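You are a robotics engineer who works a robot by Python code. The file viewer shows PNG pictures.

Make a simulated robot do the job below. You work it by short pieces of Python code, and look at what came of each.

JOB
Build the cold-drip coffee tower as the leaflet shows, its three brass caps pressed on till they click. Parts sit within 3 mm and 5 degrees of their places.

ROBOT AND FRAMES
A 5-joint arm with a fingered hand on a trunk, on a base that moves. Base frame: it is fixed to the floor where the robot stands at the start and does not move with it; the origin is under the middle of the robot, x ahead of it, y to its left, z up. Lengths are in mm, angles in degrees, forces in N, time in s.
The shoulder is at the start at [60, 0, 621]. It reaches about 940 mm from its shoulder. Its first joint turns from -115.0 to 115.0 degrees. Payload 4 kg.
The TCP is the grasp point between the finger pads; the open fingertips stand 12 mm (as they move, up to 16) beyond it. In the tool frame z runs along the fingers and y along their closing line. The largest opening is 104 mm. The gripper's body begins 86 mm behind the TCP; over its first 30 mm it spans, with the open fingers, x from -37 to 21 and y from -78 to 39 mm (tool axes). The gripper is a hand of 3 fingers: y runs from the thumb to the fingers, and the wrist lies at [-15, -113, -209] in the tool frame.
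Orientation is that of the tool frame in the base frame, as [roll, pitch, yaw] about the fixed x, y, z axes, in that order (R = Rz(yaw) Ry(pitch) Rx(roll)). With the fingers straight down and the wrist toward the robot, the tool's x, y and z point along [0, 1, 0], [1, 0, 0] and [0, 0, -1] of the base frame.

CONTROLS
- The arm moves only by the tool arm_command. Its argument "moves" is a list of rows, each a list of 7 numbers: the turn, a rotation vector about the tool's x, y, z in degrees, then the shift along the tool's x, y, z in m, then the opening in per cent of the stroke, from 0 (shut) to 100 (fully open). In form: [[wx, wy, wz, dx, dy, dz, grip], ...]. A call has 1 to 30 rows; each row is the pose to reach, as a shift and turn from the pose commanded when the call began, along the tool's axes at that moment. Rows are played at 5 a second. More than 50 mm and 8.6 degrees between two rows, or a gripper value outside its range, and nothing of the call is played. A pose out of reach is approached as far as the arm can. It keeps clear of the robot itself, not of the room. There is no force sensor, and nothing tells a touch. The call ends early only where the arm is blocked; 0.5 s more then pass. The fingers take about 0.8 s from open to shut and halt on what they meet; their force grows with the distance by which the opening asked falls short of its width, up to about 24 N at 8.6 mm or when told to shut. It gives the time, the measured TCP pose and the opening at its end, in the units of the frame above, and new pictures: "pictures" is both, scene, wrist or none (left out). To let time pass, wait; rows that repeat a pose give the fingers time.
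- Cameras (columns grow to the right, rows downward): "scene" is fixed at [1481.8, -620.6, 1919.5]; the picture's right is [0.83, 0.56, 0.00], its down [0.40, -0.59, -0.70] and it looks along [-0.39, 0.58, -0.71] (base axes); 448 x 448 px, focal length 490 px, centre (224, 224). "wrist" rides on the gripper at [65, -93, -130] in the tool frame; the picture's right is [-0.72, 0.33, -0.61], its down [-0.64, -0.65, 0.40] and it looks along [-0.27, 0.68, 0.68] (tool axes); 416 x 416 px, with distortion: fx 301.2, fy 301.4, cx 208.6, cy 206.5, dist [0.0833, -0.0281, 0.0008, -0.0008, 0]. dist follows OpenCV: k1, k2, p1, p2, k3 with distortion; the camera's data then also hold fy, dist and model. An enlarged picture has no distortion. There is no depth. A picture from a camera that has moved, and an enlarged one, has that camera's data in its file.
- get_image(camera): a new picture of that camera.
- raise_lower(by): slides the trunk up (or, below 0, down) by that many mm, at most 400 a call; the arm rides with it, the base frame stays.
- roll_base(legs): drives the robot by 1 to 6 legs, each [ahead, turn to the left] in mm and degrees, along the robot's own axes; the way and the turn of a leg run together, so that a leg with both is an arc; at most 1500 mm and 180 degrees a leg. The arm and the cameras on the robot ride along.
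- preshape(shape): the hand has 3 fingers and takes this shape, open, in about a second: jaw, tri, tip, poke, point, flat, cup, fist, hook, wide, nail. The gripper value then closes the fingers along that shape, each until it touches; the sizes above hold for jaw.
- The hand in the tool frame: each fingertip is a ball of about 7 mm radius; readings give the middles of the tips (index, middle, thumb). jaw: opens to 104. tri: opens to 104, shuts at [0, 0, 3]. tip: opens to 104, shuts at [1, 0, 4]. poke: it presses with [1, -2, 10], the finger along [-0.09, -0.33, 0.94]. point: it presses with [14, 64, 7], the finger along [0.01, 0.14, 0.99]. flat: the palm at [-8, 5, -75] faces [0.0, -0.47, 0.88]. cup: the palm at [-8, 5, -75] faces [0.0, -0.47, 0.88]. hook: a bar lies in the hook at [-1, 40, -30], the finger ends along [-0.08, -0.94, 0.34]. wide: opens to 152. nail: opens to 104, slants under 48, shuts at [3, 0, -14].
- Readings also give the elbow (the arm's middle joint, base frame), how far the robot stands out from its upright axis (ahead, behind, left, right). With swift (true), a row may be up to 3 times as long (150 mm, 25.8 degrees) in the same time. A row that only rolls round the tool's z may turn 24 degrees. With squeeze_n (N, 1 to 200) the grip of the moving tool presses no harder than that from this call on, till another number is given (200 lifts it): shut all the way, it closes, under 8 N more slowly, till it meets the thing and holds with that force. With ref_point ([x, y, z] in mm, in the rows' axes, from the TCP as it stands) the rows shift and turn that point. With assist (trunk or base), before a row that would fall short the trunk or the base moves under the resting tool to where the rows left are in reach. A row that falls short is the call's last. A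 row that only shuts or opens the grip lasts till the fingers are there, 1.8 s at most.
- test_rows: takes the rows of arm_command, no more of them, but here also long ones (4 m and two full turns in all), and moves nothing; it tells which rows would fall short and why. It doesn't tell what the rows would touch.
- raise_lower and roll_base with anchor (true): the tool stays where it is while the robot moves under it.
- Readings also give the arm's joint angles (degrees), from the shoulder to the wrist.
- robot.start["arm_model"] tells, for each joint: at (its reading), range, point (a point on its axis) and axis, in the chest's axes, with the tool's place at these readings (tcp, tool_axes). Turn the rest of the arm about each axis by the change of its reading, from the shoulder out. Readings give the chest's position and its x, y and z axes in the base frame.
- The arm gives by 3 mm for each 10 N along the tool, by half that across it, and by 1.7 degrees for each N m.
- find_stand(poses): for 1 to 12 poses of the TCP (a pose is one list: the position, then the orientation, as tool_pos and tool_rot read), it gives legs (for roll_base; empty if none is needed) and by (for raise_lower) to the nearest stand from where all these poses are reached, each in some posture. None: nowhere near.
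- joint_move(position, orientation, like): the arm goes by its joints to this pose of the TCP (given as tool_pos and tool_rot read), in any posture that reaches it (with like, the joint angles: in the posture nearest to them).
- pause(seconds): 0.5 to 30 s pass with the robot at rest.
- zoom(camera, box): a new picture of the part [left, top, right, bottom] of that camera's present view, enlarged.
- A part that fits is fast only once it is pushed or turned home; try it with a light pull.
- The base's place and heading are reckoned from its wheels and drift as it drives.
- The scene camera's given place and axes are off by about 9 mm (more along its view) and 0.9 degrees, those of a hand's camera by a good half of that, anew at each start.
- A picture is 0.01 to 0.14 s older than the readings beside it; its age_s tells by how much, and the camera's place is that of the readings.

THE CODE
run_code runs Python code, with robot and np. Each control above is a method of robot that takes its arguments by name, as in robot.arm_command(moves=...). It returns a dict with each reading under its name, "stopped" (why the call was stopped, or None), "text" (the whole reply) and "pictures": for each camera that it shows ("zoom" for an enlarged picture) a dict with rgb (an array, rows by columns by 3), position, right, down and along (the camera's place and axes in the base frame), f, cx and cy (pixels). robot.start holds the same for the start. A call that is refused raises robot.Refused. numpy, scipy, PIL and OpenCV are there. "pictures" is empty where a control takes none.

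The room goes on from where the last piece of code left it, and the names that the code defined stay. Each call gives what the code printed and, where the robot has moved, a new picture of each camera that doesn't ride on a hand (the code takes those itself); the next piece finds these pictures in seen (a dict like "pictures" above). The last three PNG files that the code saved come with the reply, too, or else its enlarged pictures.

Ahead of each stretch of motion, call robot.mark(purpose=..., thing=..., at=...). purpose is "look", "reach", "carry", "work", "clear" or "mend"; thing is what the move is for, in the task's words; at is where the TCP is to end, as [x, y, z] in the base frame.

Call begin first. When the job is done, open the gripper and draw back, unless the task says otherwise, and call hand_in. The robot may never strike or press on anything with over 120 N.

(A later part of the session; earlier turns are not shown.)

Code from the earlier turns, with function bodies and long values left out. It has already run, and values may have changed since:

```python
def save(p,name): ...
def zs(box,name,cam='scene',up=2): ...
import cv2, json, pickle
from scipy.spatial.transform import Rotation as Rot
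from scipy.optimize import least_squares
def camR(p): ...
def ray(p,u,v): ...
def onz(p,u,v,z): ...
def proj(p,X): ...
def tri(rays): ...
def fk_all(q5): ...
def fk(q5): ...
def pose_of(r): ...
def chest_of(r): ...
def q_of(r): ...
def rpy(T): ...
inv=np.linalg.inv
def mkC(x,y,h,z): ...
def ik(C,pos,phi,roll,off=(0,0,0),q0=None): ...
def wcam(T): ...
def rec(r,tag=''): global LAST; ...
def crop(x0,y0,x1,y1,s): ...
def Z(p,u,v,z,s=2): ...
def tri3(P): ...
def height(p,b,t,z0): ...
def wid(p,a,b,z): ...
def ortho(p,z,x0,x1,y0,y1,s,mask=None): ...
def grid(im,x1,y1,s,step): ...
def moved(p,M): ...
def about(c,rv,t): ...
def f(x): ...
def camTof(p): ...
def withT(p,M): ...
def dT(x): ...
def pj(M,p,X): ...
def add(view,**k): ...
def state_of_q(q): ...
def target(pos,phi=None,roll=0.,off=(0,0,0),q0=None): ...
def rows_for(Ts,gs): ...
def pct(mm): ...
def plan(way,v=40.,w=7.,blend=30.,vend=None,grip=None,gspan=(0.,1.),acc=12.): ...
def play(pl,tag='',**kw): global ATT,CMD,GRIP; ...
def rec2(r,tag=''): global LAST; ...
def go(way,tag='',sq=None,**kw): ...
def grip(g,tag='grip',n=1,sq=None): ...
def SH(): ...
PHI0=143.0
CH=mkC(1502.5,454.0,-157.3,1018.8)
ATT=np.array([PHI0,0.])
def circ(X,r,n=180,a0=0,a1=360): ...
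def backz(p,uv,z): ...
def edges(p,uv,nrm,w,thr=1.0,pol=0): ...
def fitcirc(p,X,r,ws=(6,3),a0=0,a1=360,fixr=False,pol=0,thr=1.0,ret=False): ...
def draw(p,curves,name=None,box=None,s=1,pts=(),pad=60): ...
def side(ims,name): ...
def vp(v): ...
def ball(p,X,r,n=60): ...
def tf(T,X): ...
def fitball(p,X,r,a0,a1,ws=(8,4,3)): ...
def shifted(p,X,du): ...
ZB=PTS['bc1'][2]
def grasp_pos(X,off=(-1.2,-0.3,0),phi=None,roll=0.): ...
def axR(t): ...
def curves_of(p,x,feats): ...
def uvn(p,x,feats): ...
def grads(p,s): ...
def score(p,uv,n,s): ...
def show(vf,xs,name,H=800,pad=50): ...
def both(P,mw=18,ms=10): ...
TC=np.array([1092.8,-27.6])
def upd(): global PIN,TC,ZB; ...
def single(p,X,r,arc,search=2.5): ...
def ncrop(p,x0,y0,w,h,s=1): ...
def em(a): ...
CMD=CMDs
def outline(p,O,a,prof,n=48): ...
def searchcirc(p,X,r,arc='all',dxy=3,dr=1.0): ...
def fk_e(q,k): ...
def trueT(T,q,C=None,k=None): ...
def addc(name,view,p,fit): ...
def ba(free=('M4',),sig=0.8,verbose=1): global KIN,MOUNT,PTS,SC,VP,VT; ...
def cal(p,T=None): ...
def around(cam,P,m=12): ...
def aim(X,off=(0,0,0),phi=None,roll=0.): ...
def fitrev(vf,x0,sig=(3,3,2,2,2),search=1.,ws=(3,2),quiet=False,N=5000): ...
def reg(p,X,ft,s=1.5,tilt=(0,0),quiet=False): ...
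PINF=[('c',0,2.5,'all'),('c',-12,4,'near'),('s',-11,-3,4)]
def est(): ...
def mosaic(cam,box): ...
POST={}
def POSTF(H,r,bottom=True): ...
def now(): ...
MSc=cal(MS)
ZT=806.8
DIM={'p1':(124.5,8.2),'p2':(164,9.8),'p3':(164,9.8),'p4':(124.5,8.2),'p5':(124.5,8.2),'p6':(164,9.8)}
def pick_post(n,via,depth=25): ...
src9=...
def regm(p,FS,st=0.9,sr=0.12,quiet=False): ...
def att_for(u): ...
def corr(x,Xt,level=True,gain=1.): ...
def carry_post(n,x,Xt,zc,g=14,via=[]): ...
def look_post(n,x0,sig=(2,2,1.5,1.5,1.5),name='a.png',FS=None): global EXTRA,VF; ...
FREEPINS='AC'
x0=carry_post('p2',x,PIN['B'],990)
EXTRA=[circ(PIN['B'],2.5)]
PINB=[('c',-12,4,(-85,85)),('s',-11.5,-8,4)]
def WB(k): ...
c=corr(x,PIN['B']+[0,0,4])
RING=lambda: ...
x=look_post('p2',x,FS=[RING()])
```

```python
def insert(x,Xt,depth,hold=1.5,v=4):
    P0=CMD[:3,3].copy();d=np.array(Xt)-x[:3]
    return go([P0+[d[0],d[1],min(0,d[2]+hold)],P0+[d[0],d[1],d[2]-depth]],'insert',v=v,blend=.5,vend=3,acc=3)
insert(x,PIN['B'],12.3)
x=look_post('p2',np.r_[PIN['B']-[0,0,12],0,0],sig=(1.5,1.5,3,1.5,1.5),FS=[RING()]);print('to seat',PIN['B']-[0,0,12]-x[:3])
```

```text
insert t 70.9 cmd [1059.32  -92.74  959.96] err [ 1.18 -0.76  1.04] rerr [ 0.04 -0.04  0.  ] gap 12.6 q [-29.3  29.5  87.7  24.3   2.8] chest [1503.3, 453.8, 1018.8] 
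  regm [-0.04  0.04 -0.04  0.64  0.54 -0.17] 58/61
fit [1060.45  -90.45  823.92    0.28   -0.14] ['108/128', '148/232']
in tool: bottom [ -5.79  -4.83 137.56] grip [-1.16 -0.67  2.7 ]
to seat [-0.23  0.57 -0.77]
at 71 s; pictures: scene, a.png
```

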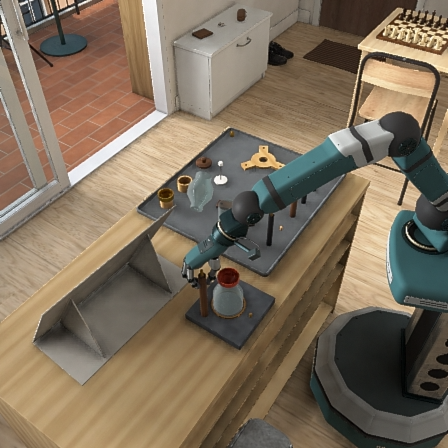

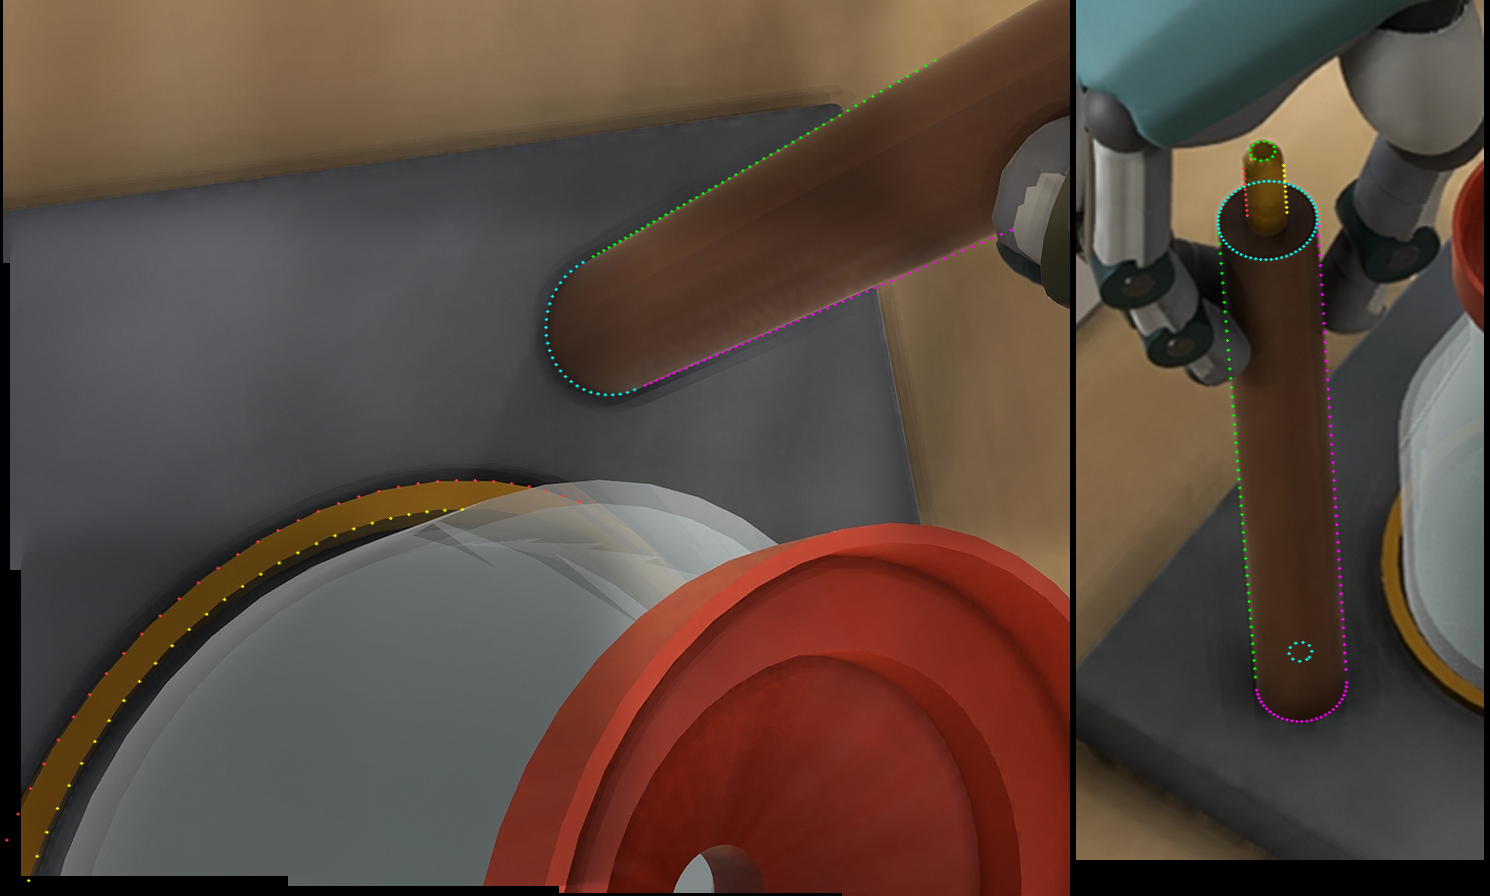

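```python
for n,(H,r_) in DIM.items():
    if n in('p3','p4','p5','p6','p1'):
        X=onz(MSc,*{'p1':(835,773),'p3':(977,602),'p4':(1042,522),'p5':(1103,448),'p6':(1163,376)}[n],ZT);POST[n]=fitrev([(MSc,POSTF(H,r_))],[*X,0,0],sig=(1.5,1.5,.01,.01,.01))[:3]
def pick_post(n,via,depth=25):
    H,r_=DIM[n];G=aim(POST[n]+[0,0,H-depth],(-0.7,-0.8,0))
    robot.mark(purpose='reach',thing=('brown' if H>150 else 'black')+' post',at=list(G))
    go(via+[(G+[0,0,1060-G[2]],PHI0,0.),G],'to '+n,v=42,blend=[25]+[60]*(len(via)-1)+[35],grip=pct(42),gspan=(.25,.7),vend=5)
    return look_post(n,np.r_[POST[n],0,0],sig=(1.5,1.5,.3,.3,.3))
def release(thing,mm,up=60):
    robot.mark(purpose='clear',thing=thing,at=list(CMD[:3,3]+[0,0,up]));grip(pct(mm),'open')
def check_post(X,H,r_,name='b.png'):
    S=around('scene',[circ(X,15),circ(X+[0,0,H+22],15)],8);x=fitrev([(S,POSTF(H,r_))],np.r_[X,0,0],sig=(1,1,.01,1,1));print('post foot off',x[:3]-X,'top off',x[:3]+axR(x[3:])@[0,0,H]-X-[0,0,H])
    if name: draw(S,curves_of(S,x,POSTF(H,r_)),name,s=1.6,pad=60)
    return x
EXTRA=[]
release('brown post',42)
x=pick_post('p3',[CMD[:3,3]+[0,0,105]])
check_post(PIN['B']-[0,0,12],164,10);
```

```text
fit [1058.28  232.65  806.8    -0.      0.  ] ['189/217']
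fit [1053.37  382.5   806.8    -0.      0.  ] ['153/232']
fit [1051.07  457.1   806.8    -0.      0.  ] ['157/217']
fit [1048.71  531.88  806.8    -0.      0.  ] ['154/217']
fit [1046.08  607.15  806.8    -0.      0.  ] ['154/232']
open t 72.2 cmd [1059.32  -92.74  959.96] err [ 1.18 -0.76 -1.26] rerr [ 0.04 -0.04  0.  ] gap 42.0 q [-29.3  29.6  87.7  24.2   2.8] chest [1503.2, 453.6, 1018.8] 
tips [[5.6, 28.1, 4.5], [-10.7, 28.0, 3.4], [0.7, -29.3, 2.6]]
to p3 t 76.5 cmd [1051.26  381.79  945.38] err [-0.26  0.91  0.02] rerr [ 0.12 -0.09  0.1 ] gap 42.1 q [ 17.9  -7.4 138.6  11.9  -0.1] chest [1503.2, 453.8, 1018.8] 
fit [1053.53  382.04  807.05   -0.12    0.04] ['106/128', '184/232']
in tool: bottom [  0.19  -0.41 138.72] grip [ 0.17 -0.8   3.72]
fit [1060.37  -90.25  823.15   -0.14    0.06] ['157/232']
post foot off [ 0.15 -0.38 -0.  ] top off [ 0.33  0.03 -0.  ]
at 77 s; pictures: scene, a.png, b.png
```

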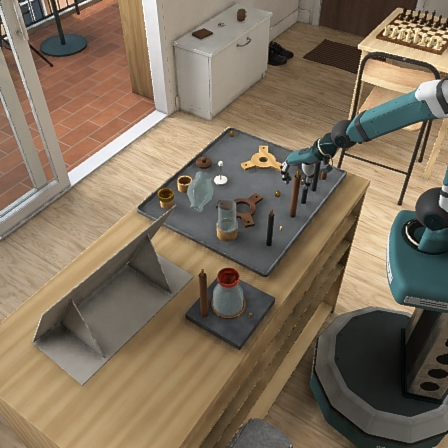

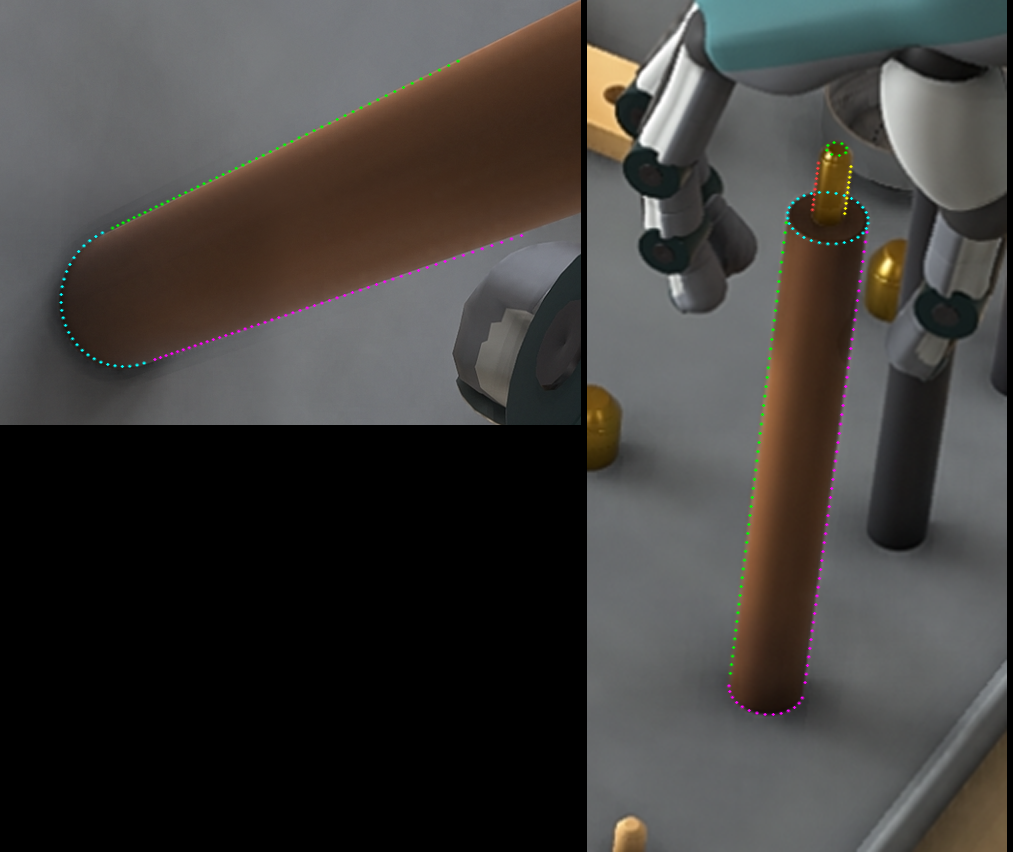

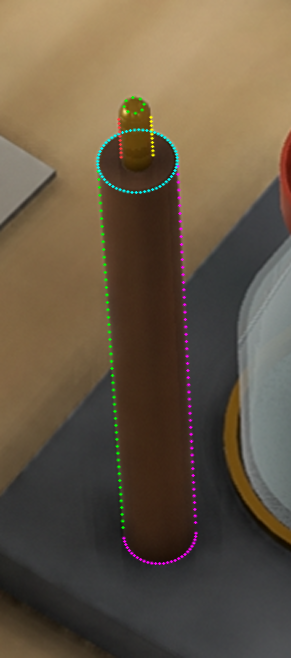

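```python
grip(0,sq=14)
x=look_post('p3',x,name=None or 'b.png')
x0=carry_post('p3',x,PIN['A'],990)
EXTRA=[circ(PIN['A'],2.5)]
x=look_post('p3',x0,FS=[(np.r_[PIN['A'],0,0],PINB),RING()]);print('to pin',PIN['A']-x[:3])
```

```text
grip t 78.2 cmd [1051.26  381.79  945.38] err [-0.26  0.91  0.12] rerr [ 0.12 -0.09  0.1 ] gap 14.1 q [ 17.9  -7.4 138.6  11.9  -0.1] chest [1503.2, 453.7, 1018.8] 
tips [[6.4, 13.5, 4.3], [-10.9, 9.2, 3.8], [-0.4, -20.4, 2.5]]
fit [1053.75  382.01  807.26   -0.1     0.21] ['116/128', '144/232']
in tool: bottom [  0.23  -0.63 138.55] grip [ 0.28 -1.4   3.55]
carry p3 t 82.4 cmd [1054.22   30.47  987.14] err [0.78 0.03 0.36] rerr [-0.13  0.   -0.1 ] gap 8.5 q [-21.3  14.2 105.4  23.3   0.2] chest [1503.2, 453.7, 1018.8] 
[[6.4, 13.5, 4.3], [-11.0, 5.0, 4.1], [0.0, -15.2, 2.6]]
  regm [-0.02  0.07 -0.01  0.71 -0.03 -0.12] 81/102
fit [1058.56   34.52  850.32    1.78   -0.59] ['85/128', '124/232']
in tool: bottom [ -0.95  -4.25 137.49] grip [ 1.72 -0.23  2.58]
to pin [ -2.32  -3.24 -15.12]
at 82 s; pictures: scene, b.png, a.png
```

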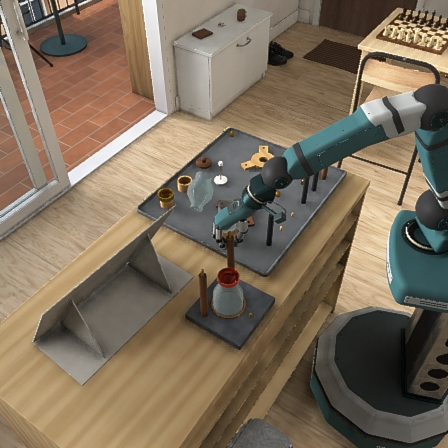

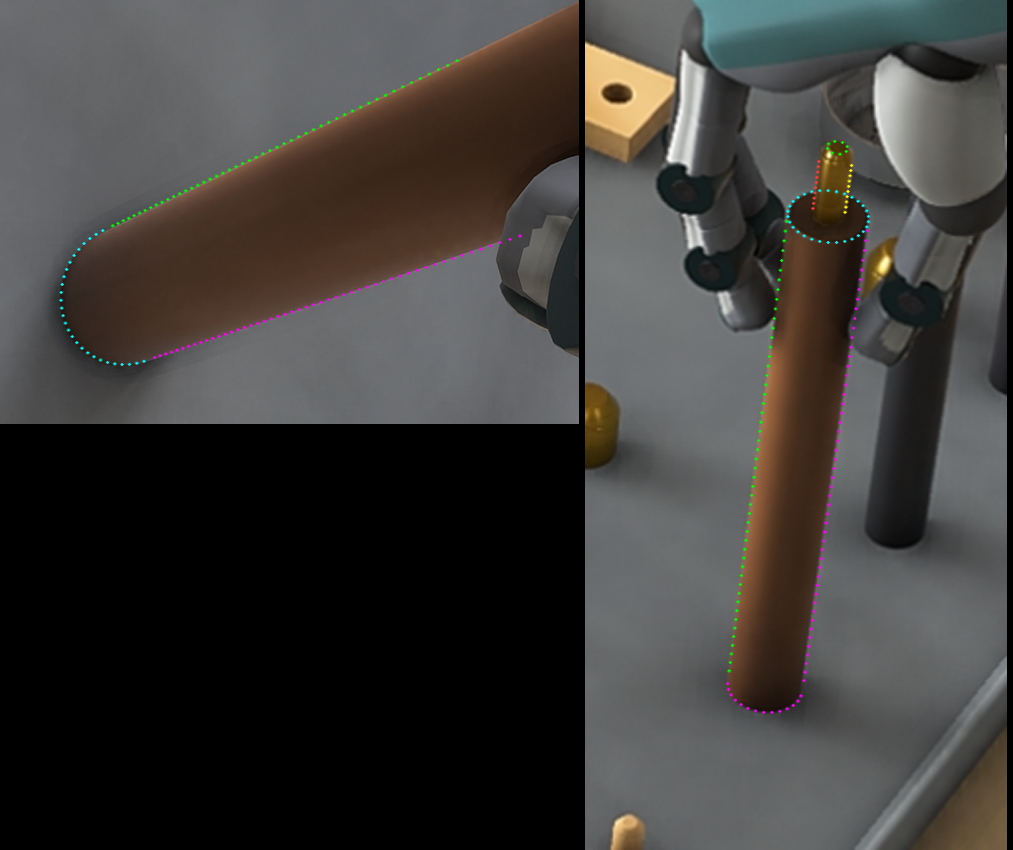

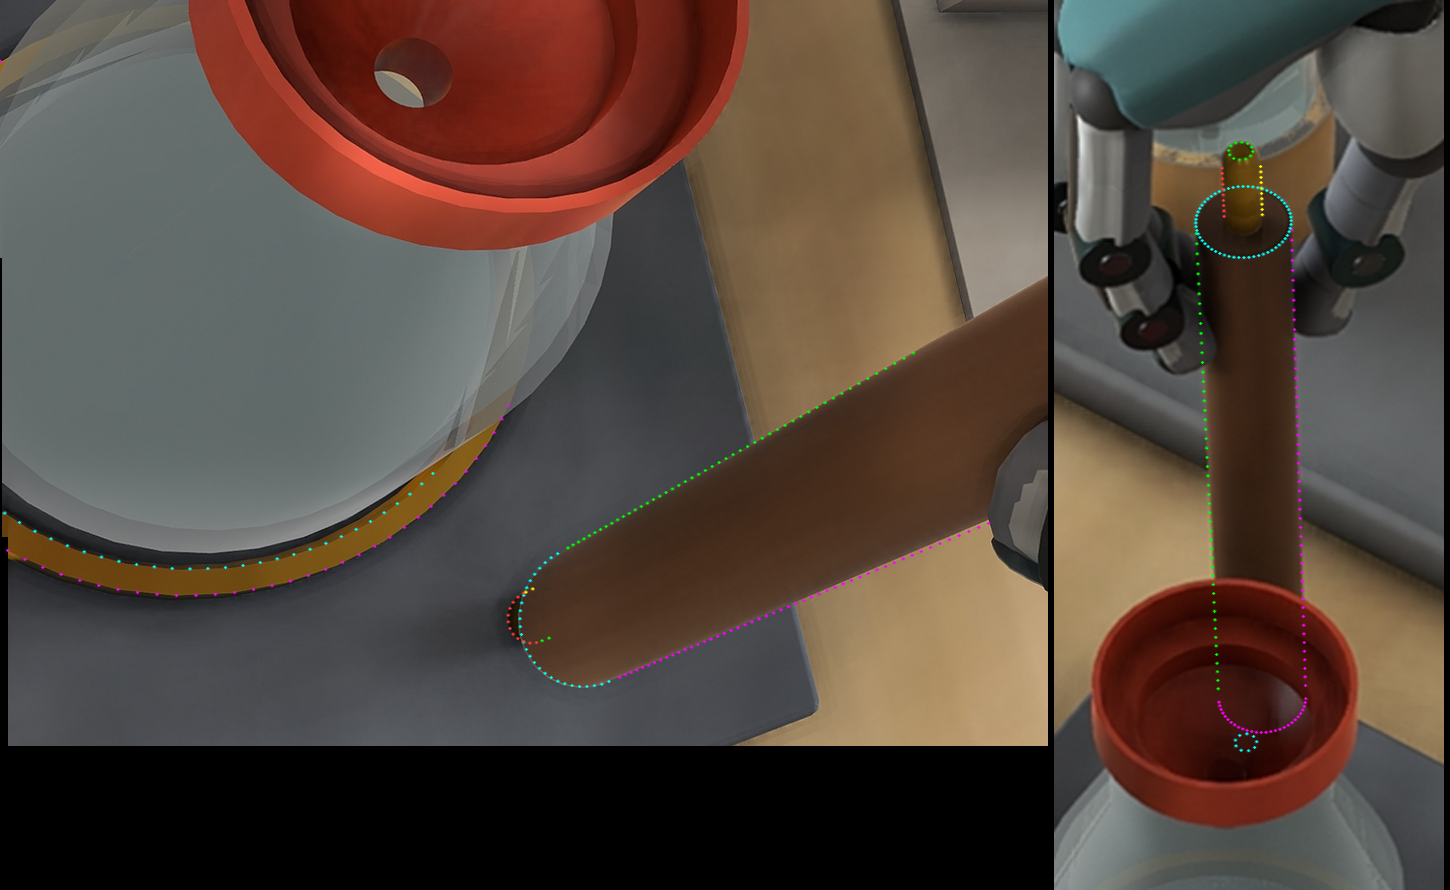

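```python
c=corr(x,PIN['A']+[0,0,4]);print(c)
go([c],'align',v=6,w=2,vend=3);print(LAST['fingertips'])
x=look_post('p3',np.r_[PIN['A']+[0,0,4],0,0],sig=(1.5,1.5,1.5,1,1),FS=[RING()]);print('to pin',PIN['A']-x[:3])
```

```text
(array([1053.34,   31.52,  976.08]), np.float64(141.33262424530784), np.float64(1.3883996162984094))
align t 83.2 cmd [1053.34   31.52  976.08] err [-0.44 -1.12 -0.18] rerr [-0.04 -0.13  0.01] gap 8.5 q [-21.1  14.5 107.5  19.4   1.5] chest [1503.1, 453.6, 1018.8] 
[[6.4, 13.5, 4.3], [-11.0, 5.0, 4.1], [0.0, -15.2, 2.6]]
  regm [-0.02  0.03 -0.02  0.37  0.22 -0.04] 58/59
fit [1056.09   30.82  839.1     0.18   -0.18] ['84/128', '136/232']
in tool: bottom [ -0.79  -4.69 137.49] grip [ 1.86 -0.39  2.59]
to pin [ 0.15  0.46 -3.91]
at 83 s; pictures: scene, a.png
```

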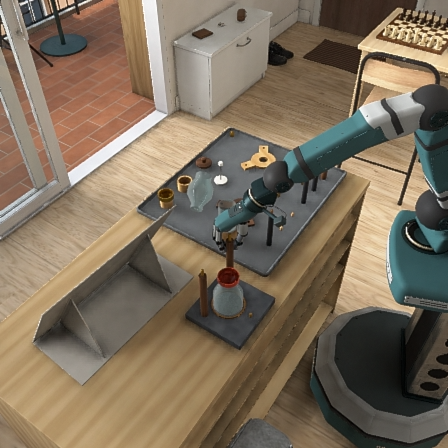

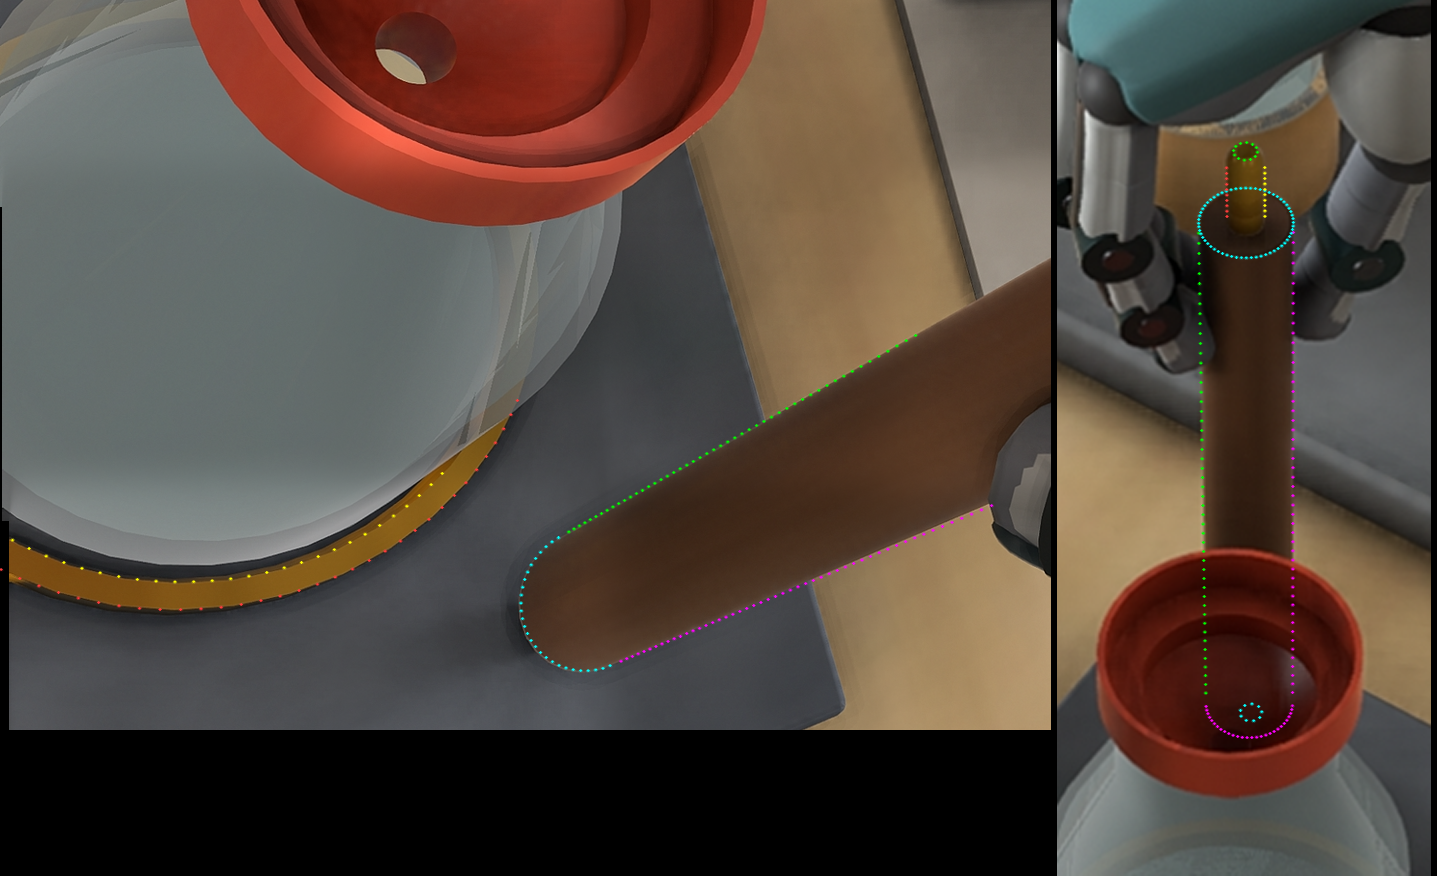

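```python
insert(x,PIN['A'],12.3,v=5)
x=look_post('p3',np.r_[PIN['A']-[0,0,12],0,0],sig=(1.5,1.5,3,1.5,1.5),FS=[RING()]);print('to seat',PIN['A']-[0,0,12]-x[:3])
```

```text
insert t 84.3 cmd [1053.49   31.98  959.87] err [ 0.31 -1.18  1.63] rerr [ 0.03 -0.06  0.03] gap 9.1 q [-21.   15.5 108.9  17.    1.5] chest [1503.1, 453.6, 1018.8] 
  regm [-0.05  0.03 -0.03  0.46  0.59 -0.16] 62/63
fit [1057.15   31.6   824.19   -0.19   -0.55] ['100/128', '108/232']
in tool: bottom [ -0.17  -5.05 137.21] grip [ 1.17 -0.68  2.29]
to seat [-0.9  -0.31 -0.99]
at 84 s; pictures: scene, a.png
```

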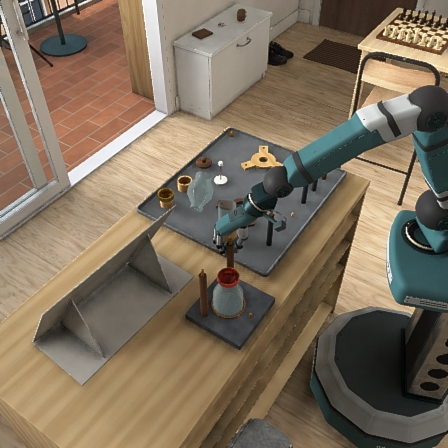

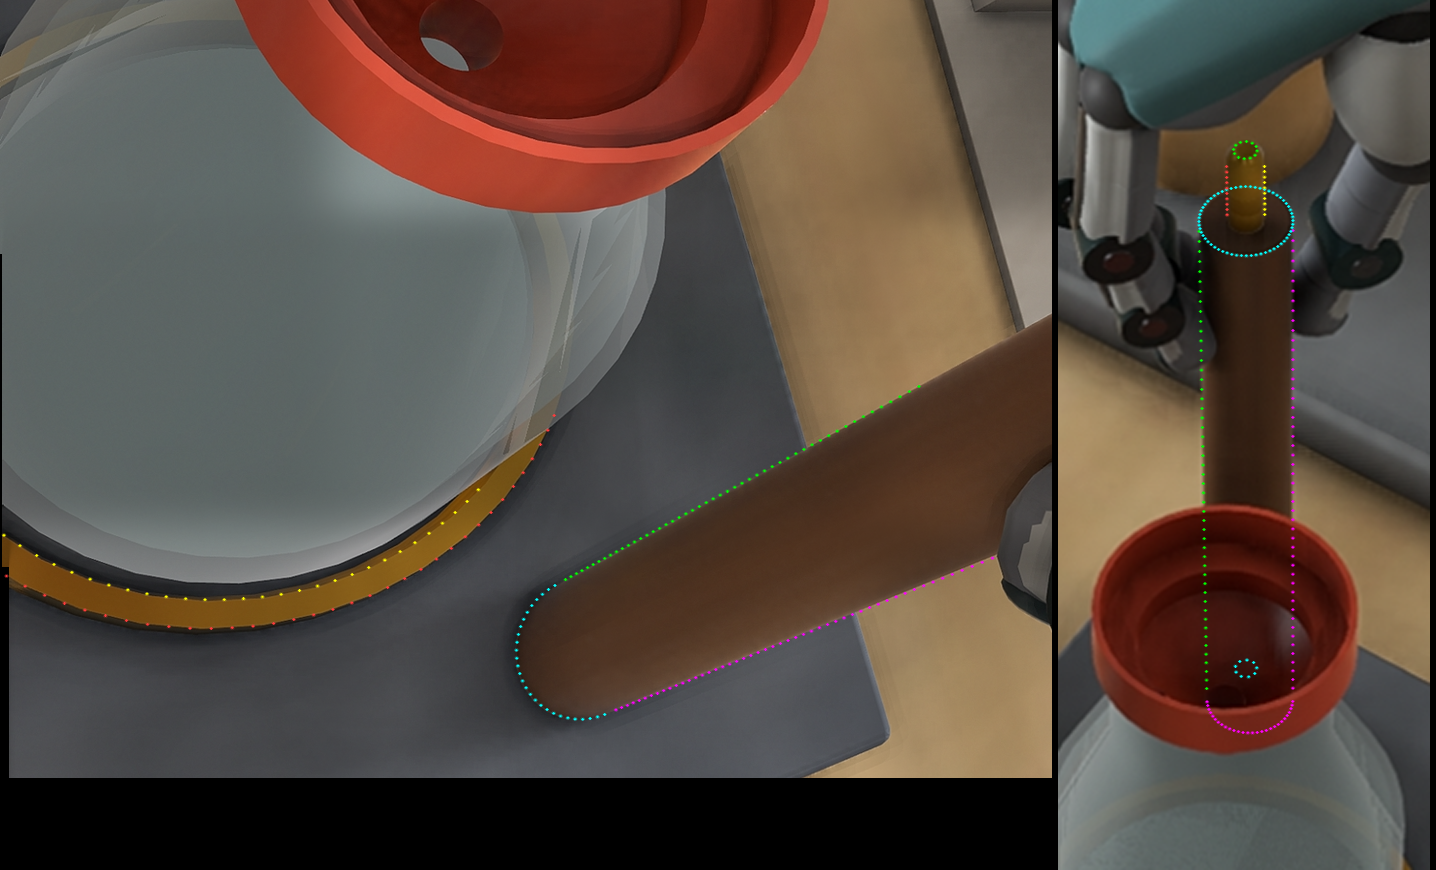

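```python
EXTRA=[]
release('brown post',42)
x=pick_post('p6',[CMD[:3,3]+[0,0,105]])
check_post(PIN['A']-[0,0,12],164,10);
```

```text
open t 85.5 cmd [1053.49   31.98  959.87] err [ 0.51 -0.98  1.43] rerr [ 0.03 -0.06  0.03] gap 41.6 q [-21.   15.5 108.9  17.    1.5] chest [1503.2, 453.7, 1018.8] 
tips [[6.0, 28.0, 3.9], [-11.2, 27.8, 3.6], [-0.7, -29.2, 3.2]]
to p6 t 90.2 cmd [1043.91  607.6   945.29] err [-0.41  1.   -1.09] rerr [ 0.01 -0.    0.03] gap 41.9 q [ 48.4  -0.3 131.2  12.2  -0.1] chest [1503.2, 453.7, 1018.8] 
fit [1047.5   606.42  806.87   -0.3    -0.35] ['116/128', '88/232']
in tool: bottom [ -0.49  -3.07 138.43] grip [-0.44 -2.21  3.43]
fit [1056.33   31.8   823.19   -0.16    0.16] ['103/232']
post foot off [0.09 0.51 0.  ] top off [ 0.54  0.96 -0.  ]
at 90 s; pictures: scene, a.png, b.png
```

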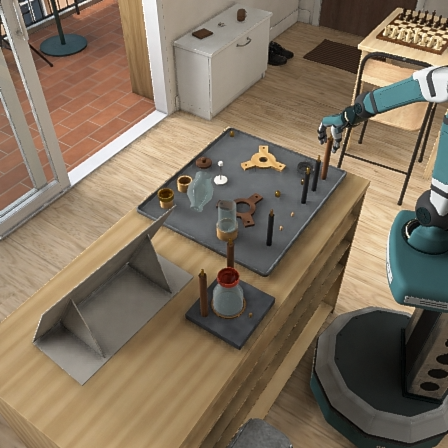

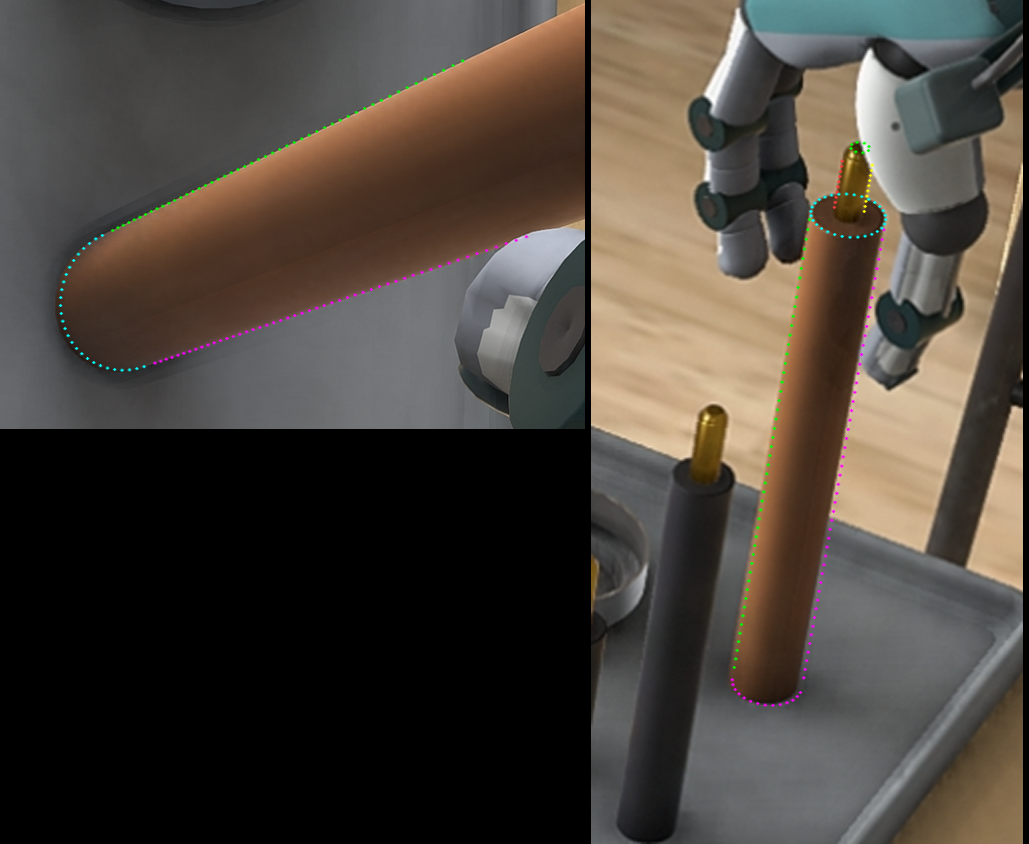

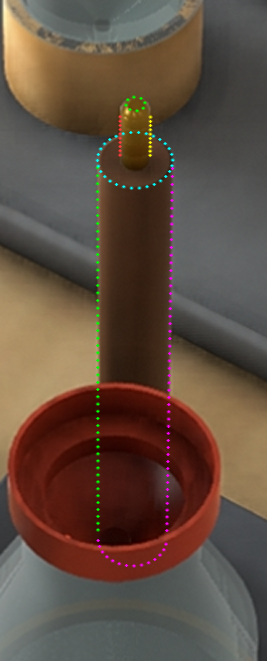

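```python
grip(0,sq=14)
x=look_post('p6',x,name='b.png')
x0=carry_post('p6',x,PIN['C'],990)
EXTRA=[circ(PIN['C'],2.5)]
x=look_post('p6',x0,FS=[RING()]);print('to pin',PIN['C']-x[:3])
```

```text
grip t 91.9 cmd [1043.91  607.6   945.29] err [-0.41  0.7  -1.19] rerr [ 0.01 -0.    0.03] gap 12.7 q [ 48.4  -0.4 131.3  12.2  -0.1] chest [1503.2, 453.8, 1018.8] 
tips [[6.2, 12.6, 4.4], [-10.9, 5.5, 3.5], [-0.6, -19.8, 2.7]]
fit [1048.    605.67  805.98   -0.79   -1.79] ['123/128', '94/232']
in tool: bottom [ -0.13  -3.54 139.31] grip [0.37 0.88 4.38]
Traceback (most recent call last):
  File "code65", line 4, in <module>
    x0=carry_post('p6',x,PIN['C'],990)
  File "code56", line 41, in carry_post
    go([[P0[0],P0[1],top]]+[[a,b,top] for a,b in via]+[[P[0],P[1],top],P],'carry '+n,v=42,blend=[35]+[60]*len(via)+[40],vend=5)
    ~~^^^^^^^^^^^^^^^^^^^^^^^^^^^^^^^^^^^^^^^^^^^^^^^^^^^^^^^^^^^^^^^^^^^^^^^^^^^^^^^^^^^^^^^^^^^^^^^^^^^^^^^^^^^^^^^^^^^^^^^^^
Exception: out of reach [1062.3   506.7  1129.31] [ 36.05 -19.48 117.54  44.94   0.  ]
at 92 s; pictures: scene, b.png
```

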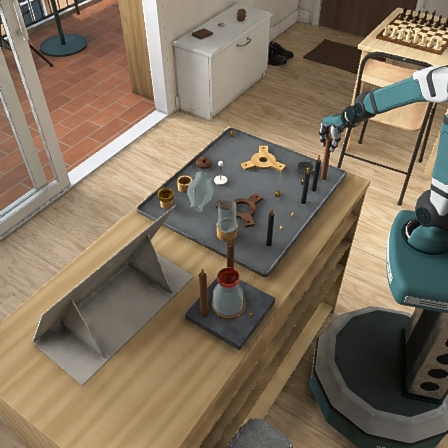

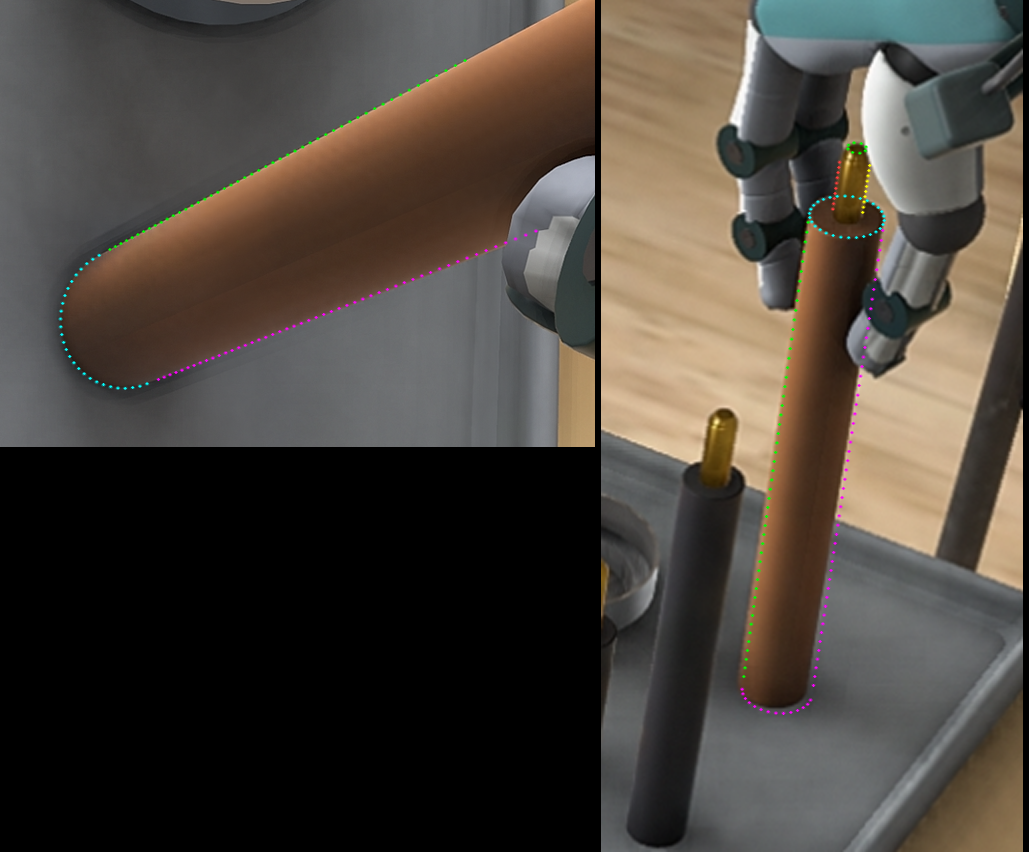

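```python
x0=carry_post('p6',x,PIN['C'],990,via=[(1015,440),(1050,230)])
x=look_post('p6',x0,FS=[RING()]);print('to pin',PIN['C']-x[:3])
```

```text
carry p6 t 97.5 cmd [1160.04  -29.78  987.93] err [ 0.46 -2.02  0.67] rerr [-0.1  -0.16 -0.08] gap 8.4 q [-33.8  11.5 108.8  22.7   0.3] chest [1503.2, 453.7, 1018.8] 
[[6.2, 11.7, 4.0], [-10.9, 5.5, 3.5], [0.7, -15.7, 2.5]]
  regm [-0.06  0.01 -0.01  0.2   0.45 -0.59] 92/119
fit [1164.44  -24.69  851.17    2.12   -0.21] ['88/128', '153/232']
in tool: bottom [ -0.83  -5.87 137.67] grip [ 2.29 -1.51  2.77]
to pin [ -1.29  -1.22 -15.97]
at 98 s; pictures: scene, a.png
```

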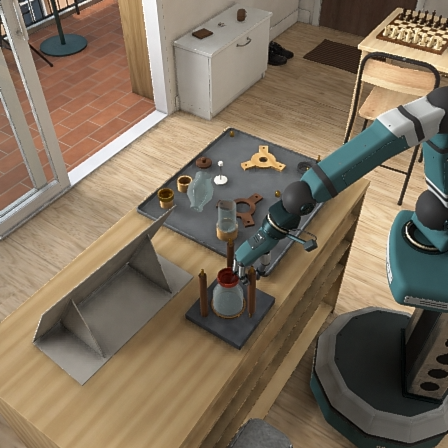

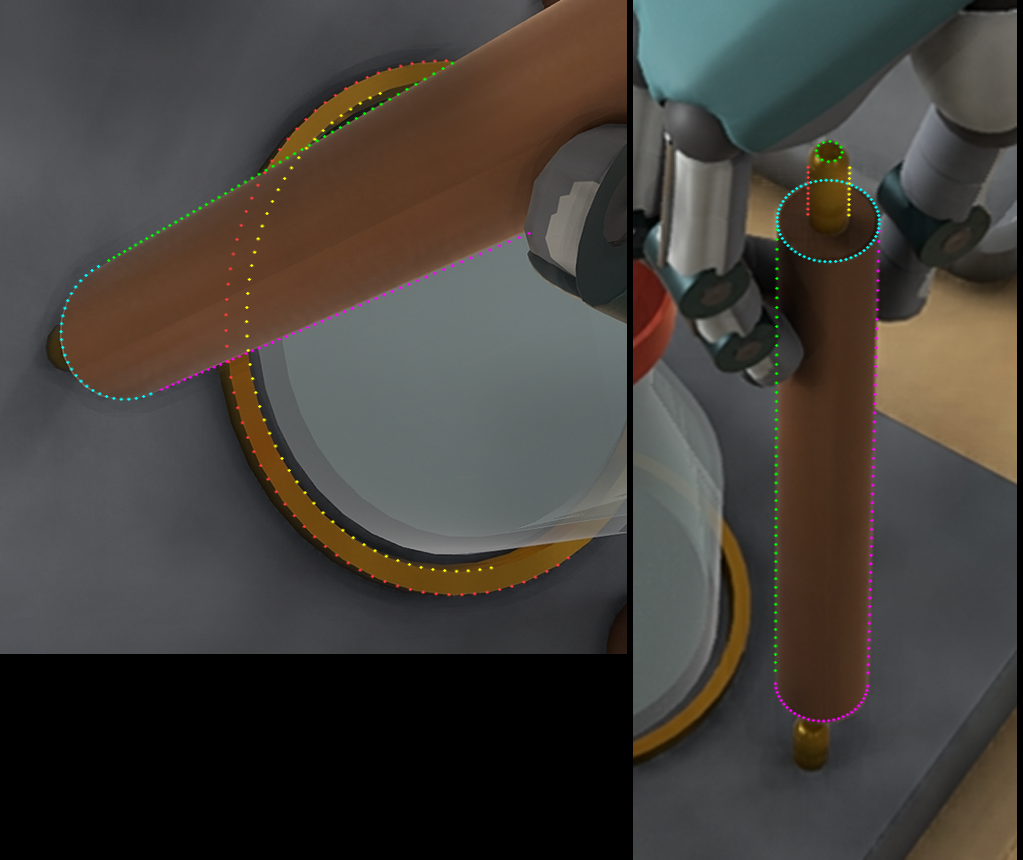

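```python
c=corr(x,PIN['C']+[0,0,4]);print(c)
go([c],'align',v=6,w=2,vend=3);print(LAST['fingertips'])
x=look_post('p6',np.r_[PIN['C']+[0,0,4],0,0],sig=(1.5,1.5,1.5,1,1),FS=[RING()],name='b.png');print('to pin',PIN['C']-x[:3])
if np.linalg.norm((PIN['C']-x[:3])[:2])<1.8 and np.hypot(*x[3:])<1:
    insert(x,PIN['C'],12.3,v=5)
    x=look_post('p6',np.r_[PIN['C']-[0,0,12],0,0],sig=(1.5,1.5,3,1.5,1.5),FS=[RING()]);print('to seat',PIN['C']-[0,0,12]-x[:3])
```

```text
(array([1159.26,  -25.84,  976.07]), np.float64(141.1016170840514), np.float64(1.5831958538686484))
align t 98.6 cmd [1159.26  -25.84  976.07] err [ 0.04 -1.16  0.23] rerr [-0.28 -0.04 -0.04] gap 8.4 q [-33.4  11.1 112.2  17.5   1.7] chest [1503.2, 453.6, 1018.8] 
[[6.2, 11.7, 4.0], [-10.9, 5.5, 3.5], [0.7, -15.7, 2.5]]
  regm [-0.01  0.07 -0.02  0.63  0.21 -0.04] 92/119
fit [1161.28  -26.86  839.45   -0.16    0.29] ['97/128', '155/232']
in tool: bottom [ -1.38  -4.75 137.55] grip [ 1.96 -0.6   2.66]
to pin [ 1.88  0.95 -4.25]
at 99 s; pictures: scene, b.png
```

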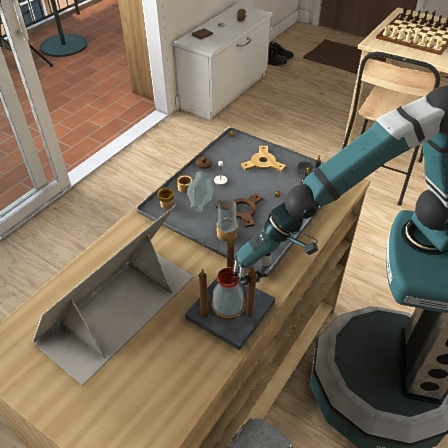

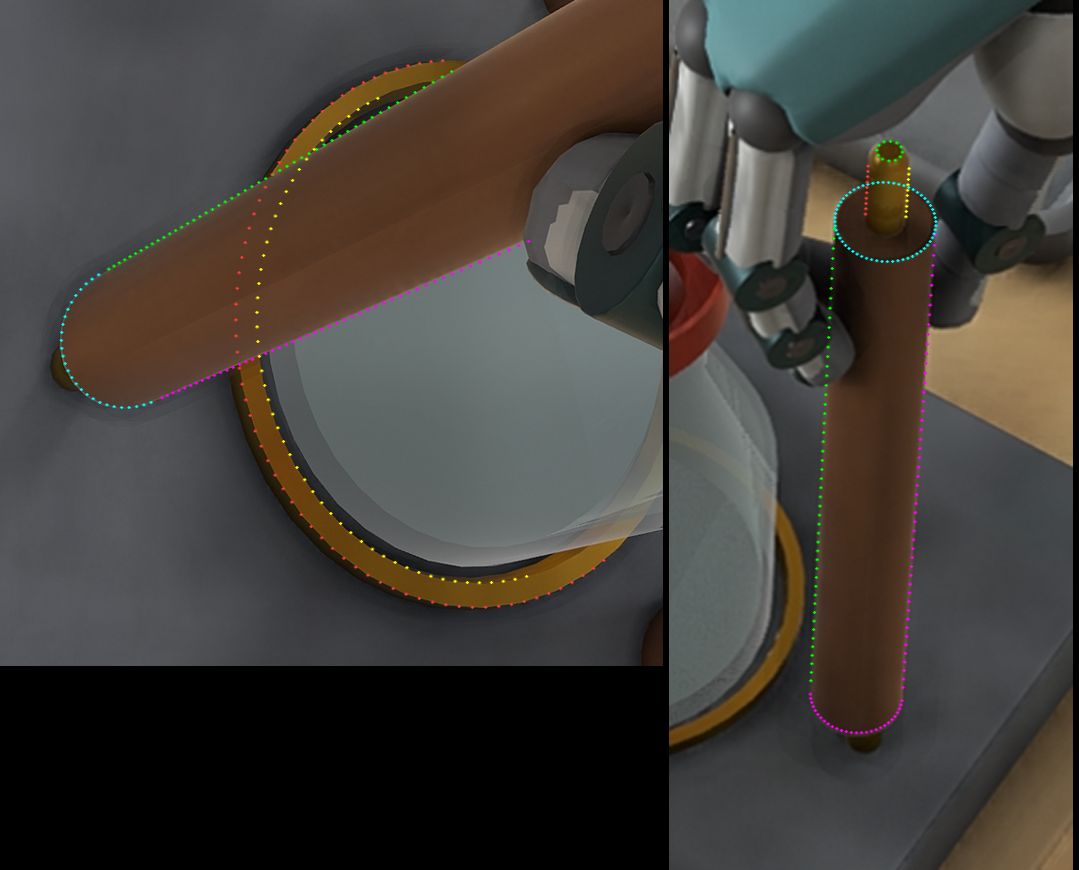

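```python
insert(x,PIN['C'],12.3,hold=2.5,v=4)
x=look_post('p6',np.r_[PIN['C']-[0,0,12],0,0],sig=(1.5,1.5,3,1.5,1.5),FS=[RING()]);print('to seat',PIN['C']-[0,0,12]-x[:3])
```

```text
insert t 99.8 cmd [1161.14  -24.89  959.52] err [ 1.16 -1.01 -0.12] rerr [-0.22  0.04 -0.15] gap 8.7 q [-33.5  12.  114.   14.8   1.8] chest [1503.2, 453.7, 1018.9] 
  regm [-0.03  0.08 -0.02  0.92  0.18 -0.65] 94/119
fit [1163.26  -25.38  823.89   -0.31    0.56] ['101/128', '161/232']
in tool: bottom [ -1.83  -4.46 136.56] grip [ 1.81 -0.96  1.65]
to seat [-0.1  -0.54 -0.69]
at 100 s; pictures: scene, a.png
```

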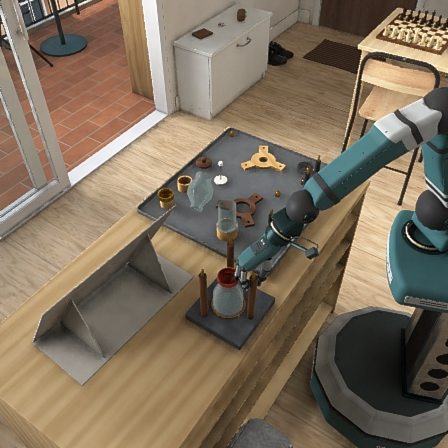

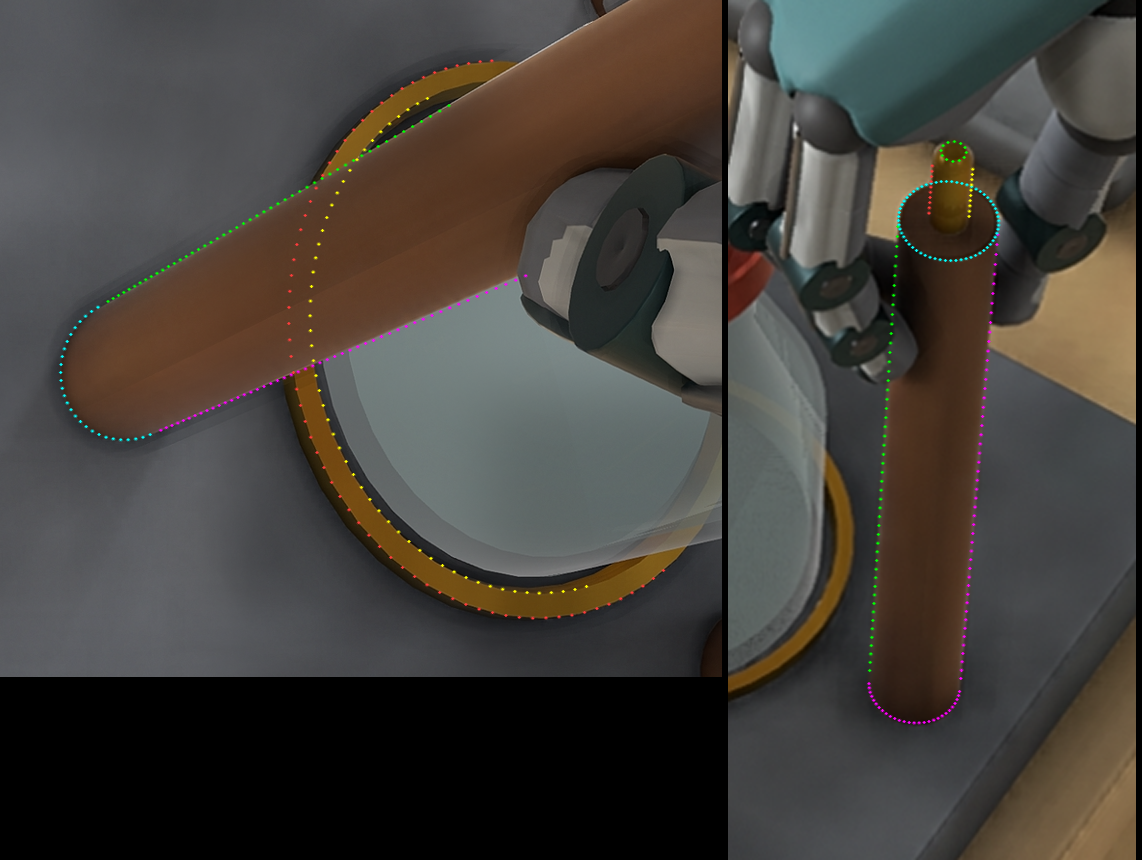

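```python
MSn=cal(mosaic('scene',[205,135,300,235]))
ZP=PTS['d1'][2]
d1,d2=PTS['d1'],PTS['d2'];ang=np.degrees(np.arctan2(*(d1-d2)[1::-1]))+30
DC=d1-70*np.array([np.cos(np.radians(ang)),np.sin(np.radians(ang)),0]);print(DC,ang,ZP)
pa=np.mean([np.degrees(np.arctan2(PIN[k][1]-TC[1],PIN[k][0]-TC[0]))-a for k,a in zip('CAB',(0,120,-120))]);print('pins',pa,'need',(pa-ang)%120)
def plate_curves(x,rin,ro=45.,w=16.,L=87.):
    """x=(X,Y,Z,tx,ty,yaw) of the top face's centre"""
    R=axR(x[3:5])@Rot.from_euler('z',x[5],degrees=True).as_matrix();out=[circ([0,0,0],rin,72)]
    for k in range(3):
        Rk=Rot.from_euler('z',120*k,degrees=True).as_matrix();t=np.linspace(0,1,14)[:,None]
        for c in (circ([70,0,0],4.75,24),np.array([46,w,0])+t*[L-48,0,0],np.array([46,-w,0])+t*[L-48,0,0],np.array([L,-w+2,0])+t*[0,2*w-4,0]): out.append(c@Rk.T)
    return [c@R.T+x[:3] for c in out]
xd=np.r_[DC,0,0,ang];p4=vp('M4')
side([draw(MSn,plate_curves(xd,30)+[circ(DC,45)],s=2.5,pad=20),draw(p4,plate_curves(xd,30)+[circ(DC,45)],s=1.8,pad=20)],'a.png')
def yaw_of(T): return np.degrees(np.arctan2(T[1,1],T[0,1]))
off=np.array([-2.4,37.5,1.]);ph=PHI0-3
T1,q1=target(DC,ph,0,off=off);T2,q2=target([*TC,ZB+174],ph,0,off=off);print(yaw_of(T1)%360,yaw_of(T2)%360,yaw_of(T2)-yaw_of(T1),q1,q2,T1[:3,3])
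```

```text
[904.14 311.9  816.65] 81.20128205359885 816.6454544763362
pins 1.8634804000591185 need 40.66219834646027
191.04980932135726 231.11367162646957 40.06386230511231 [ 11.65  26.26 123.62  -9.88   0.  ] [-28.41   9.59 110.96  19.45   0.  ] [941.41 316.73 815.68]
at 100 s; pictures: a.png
```

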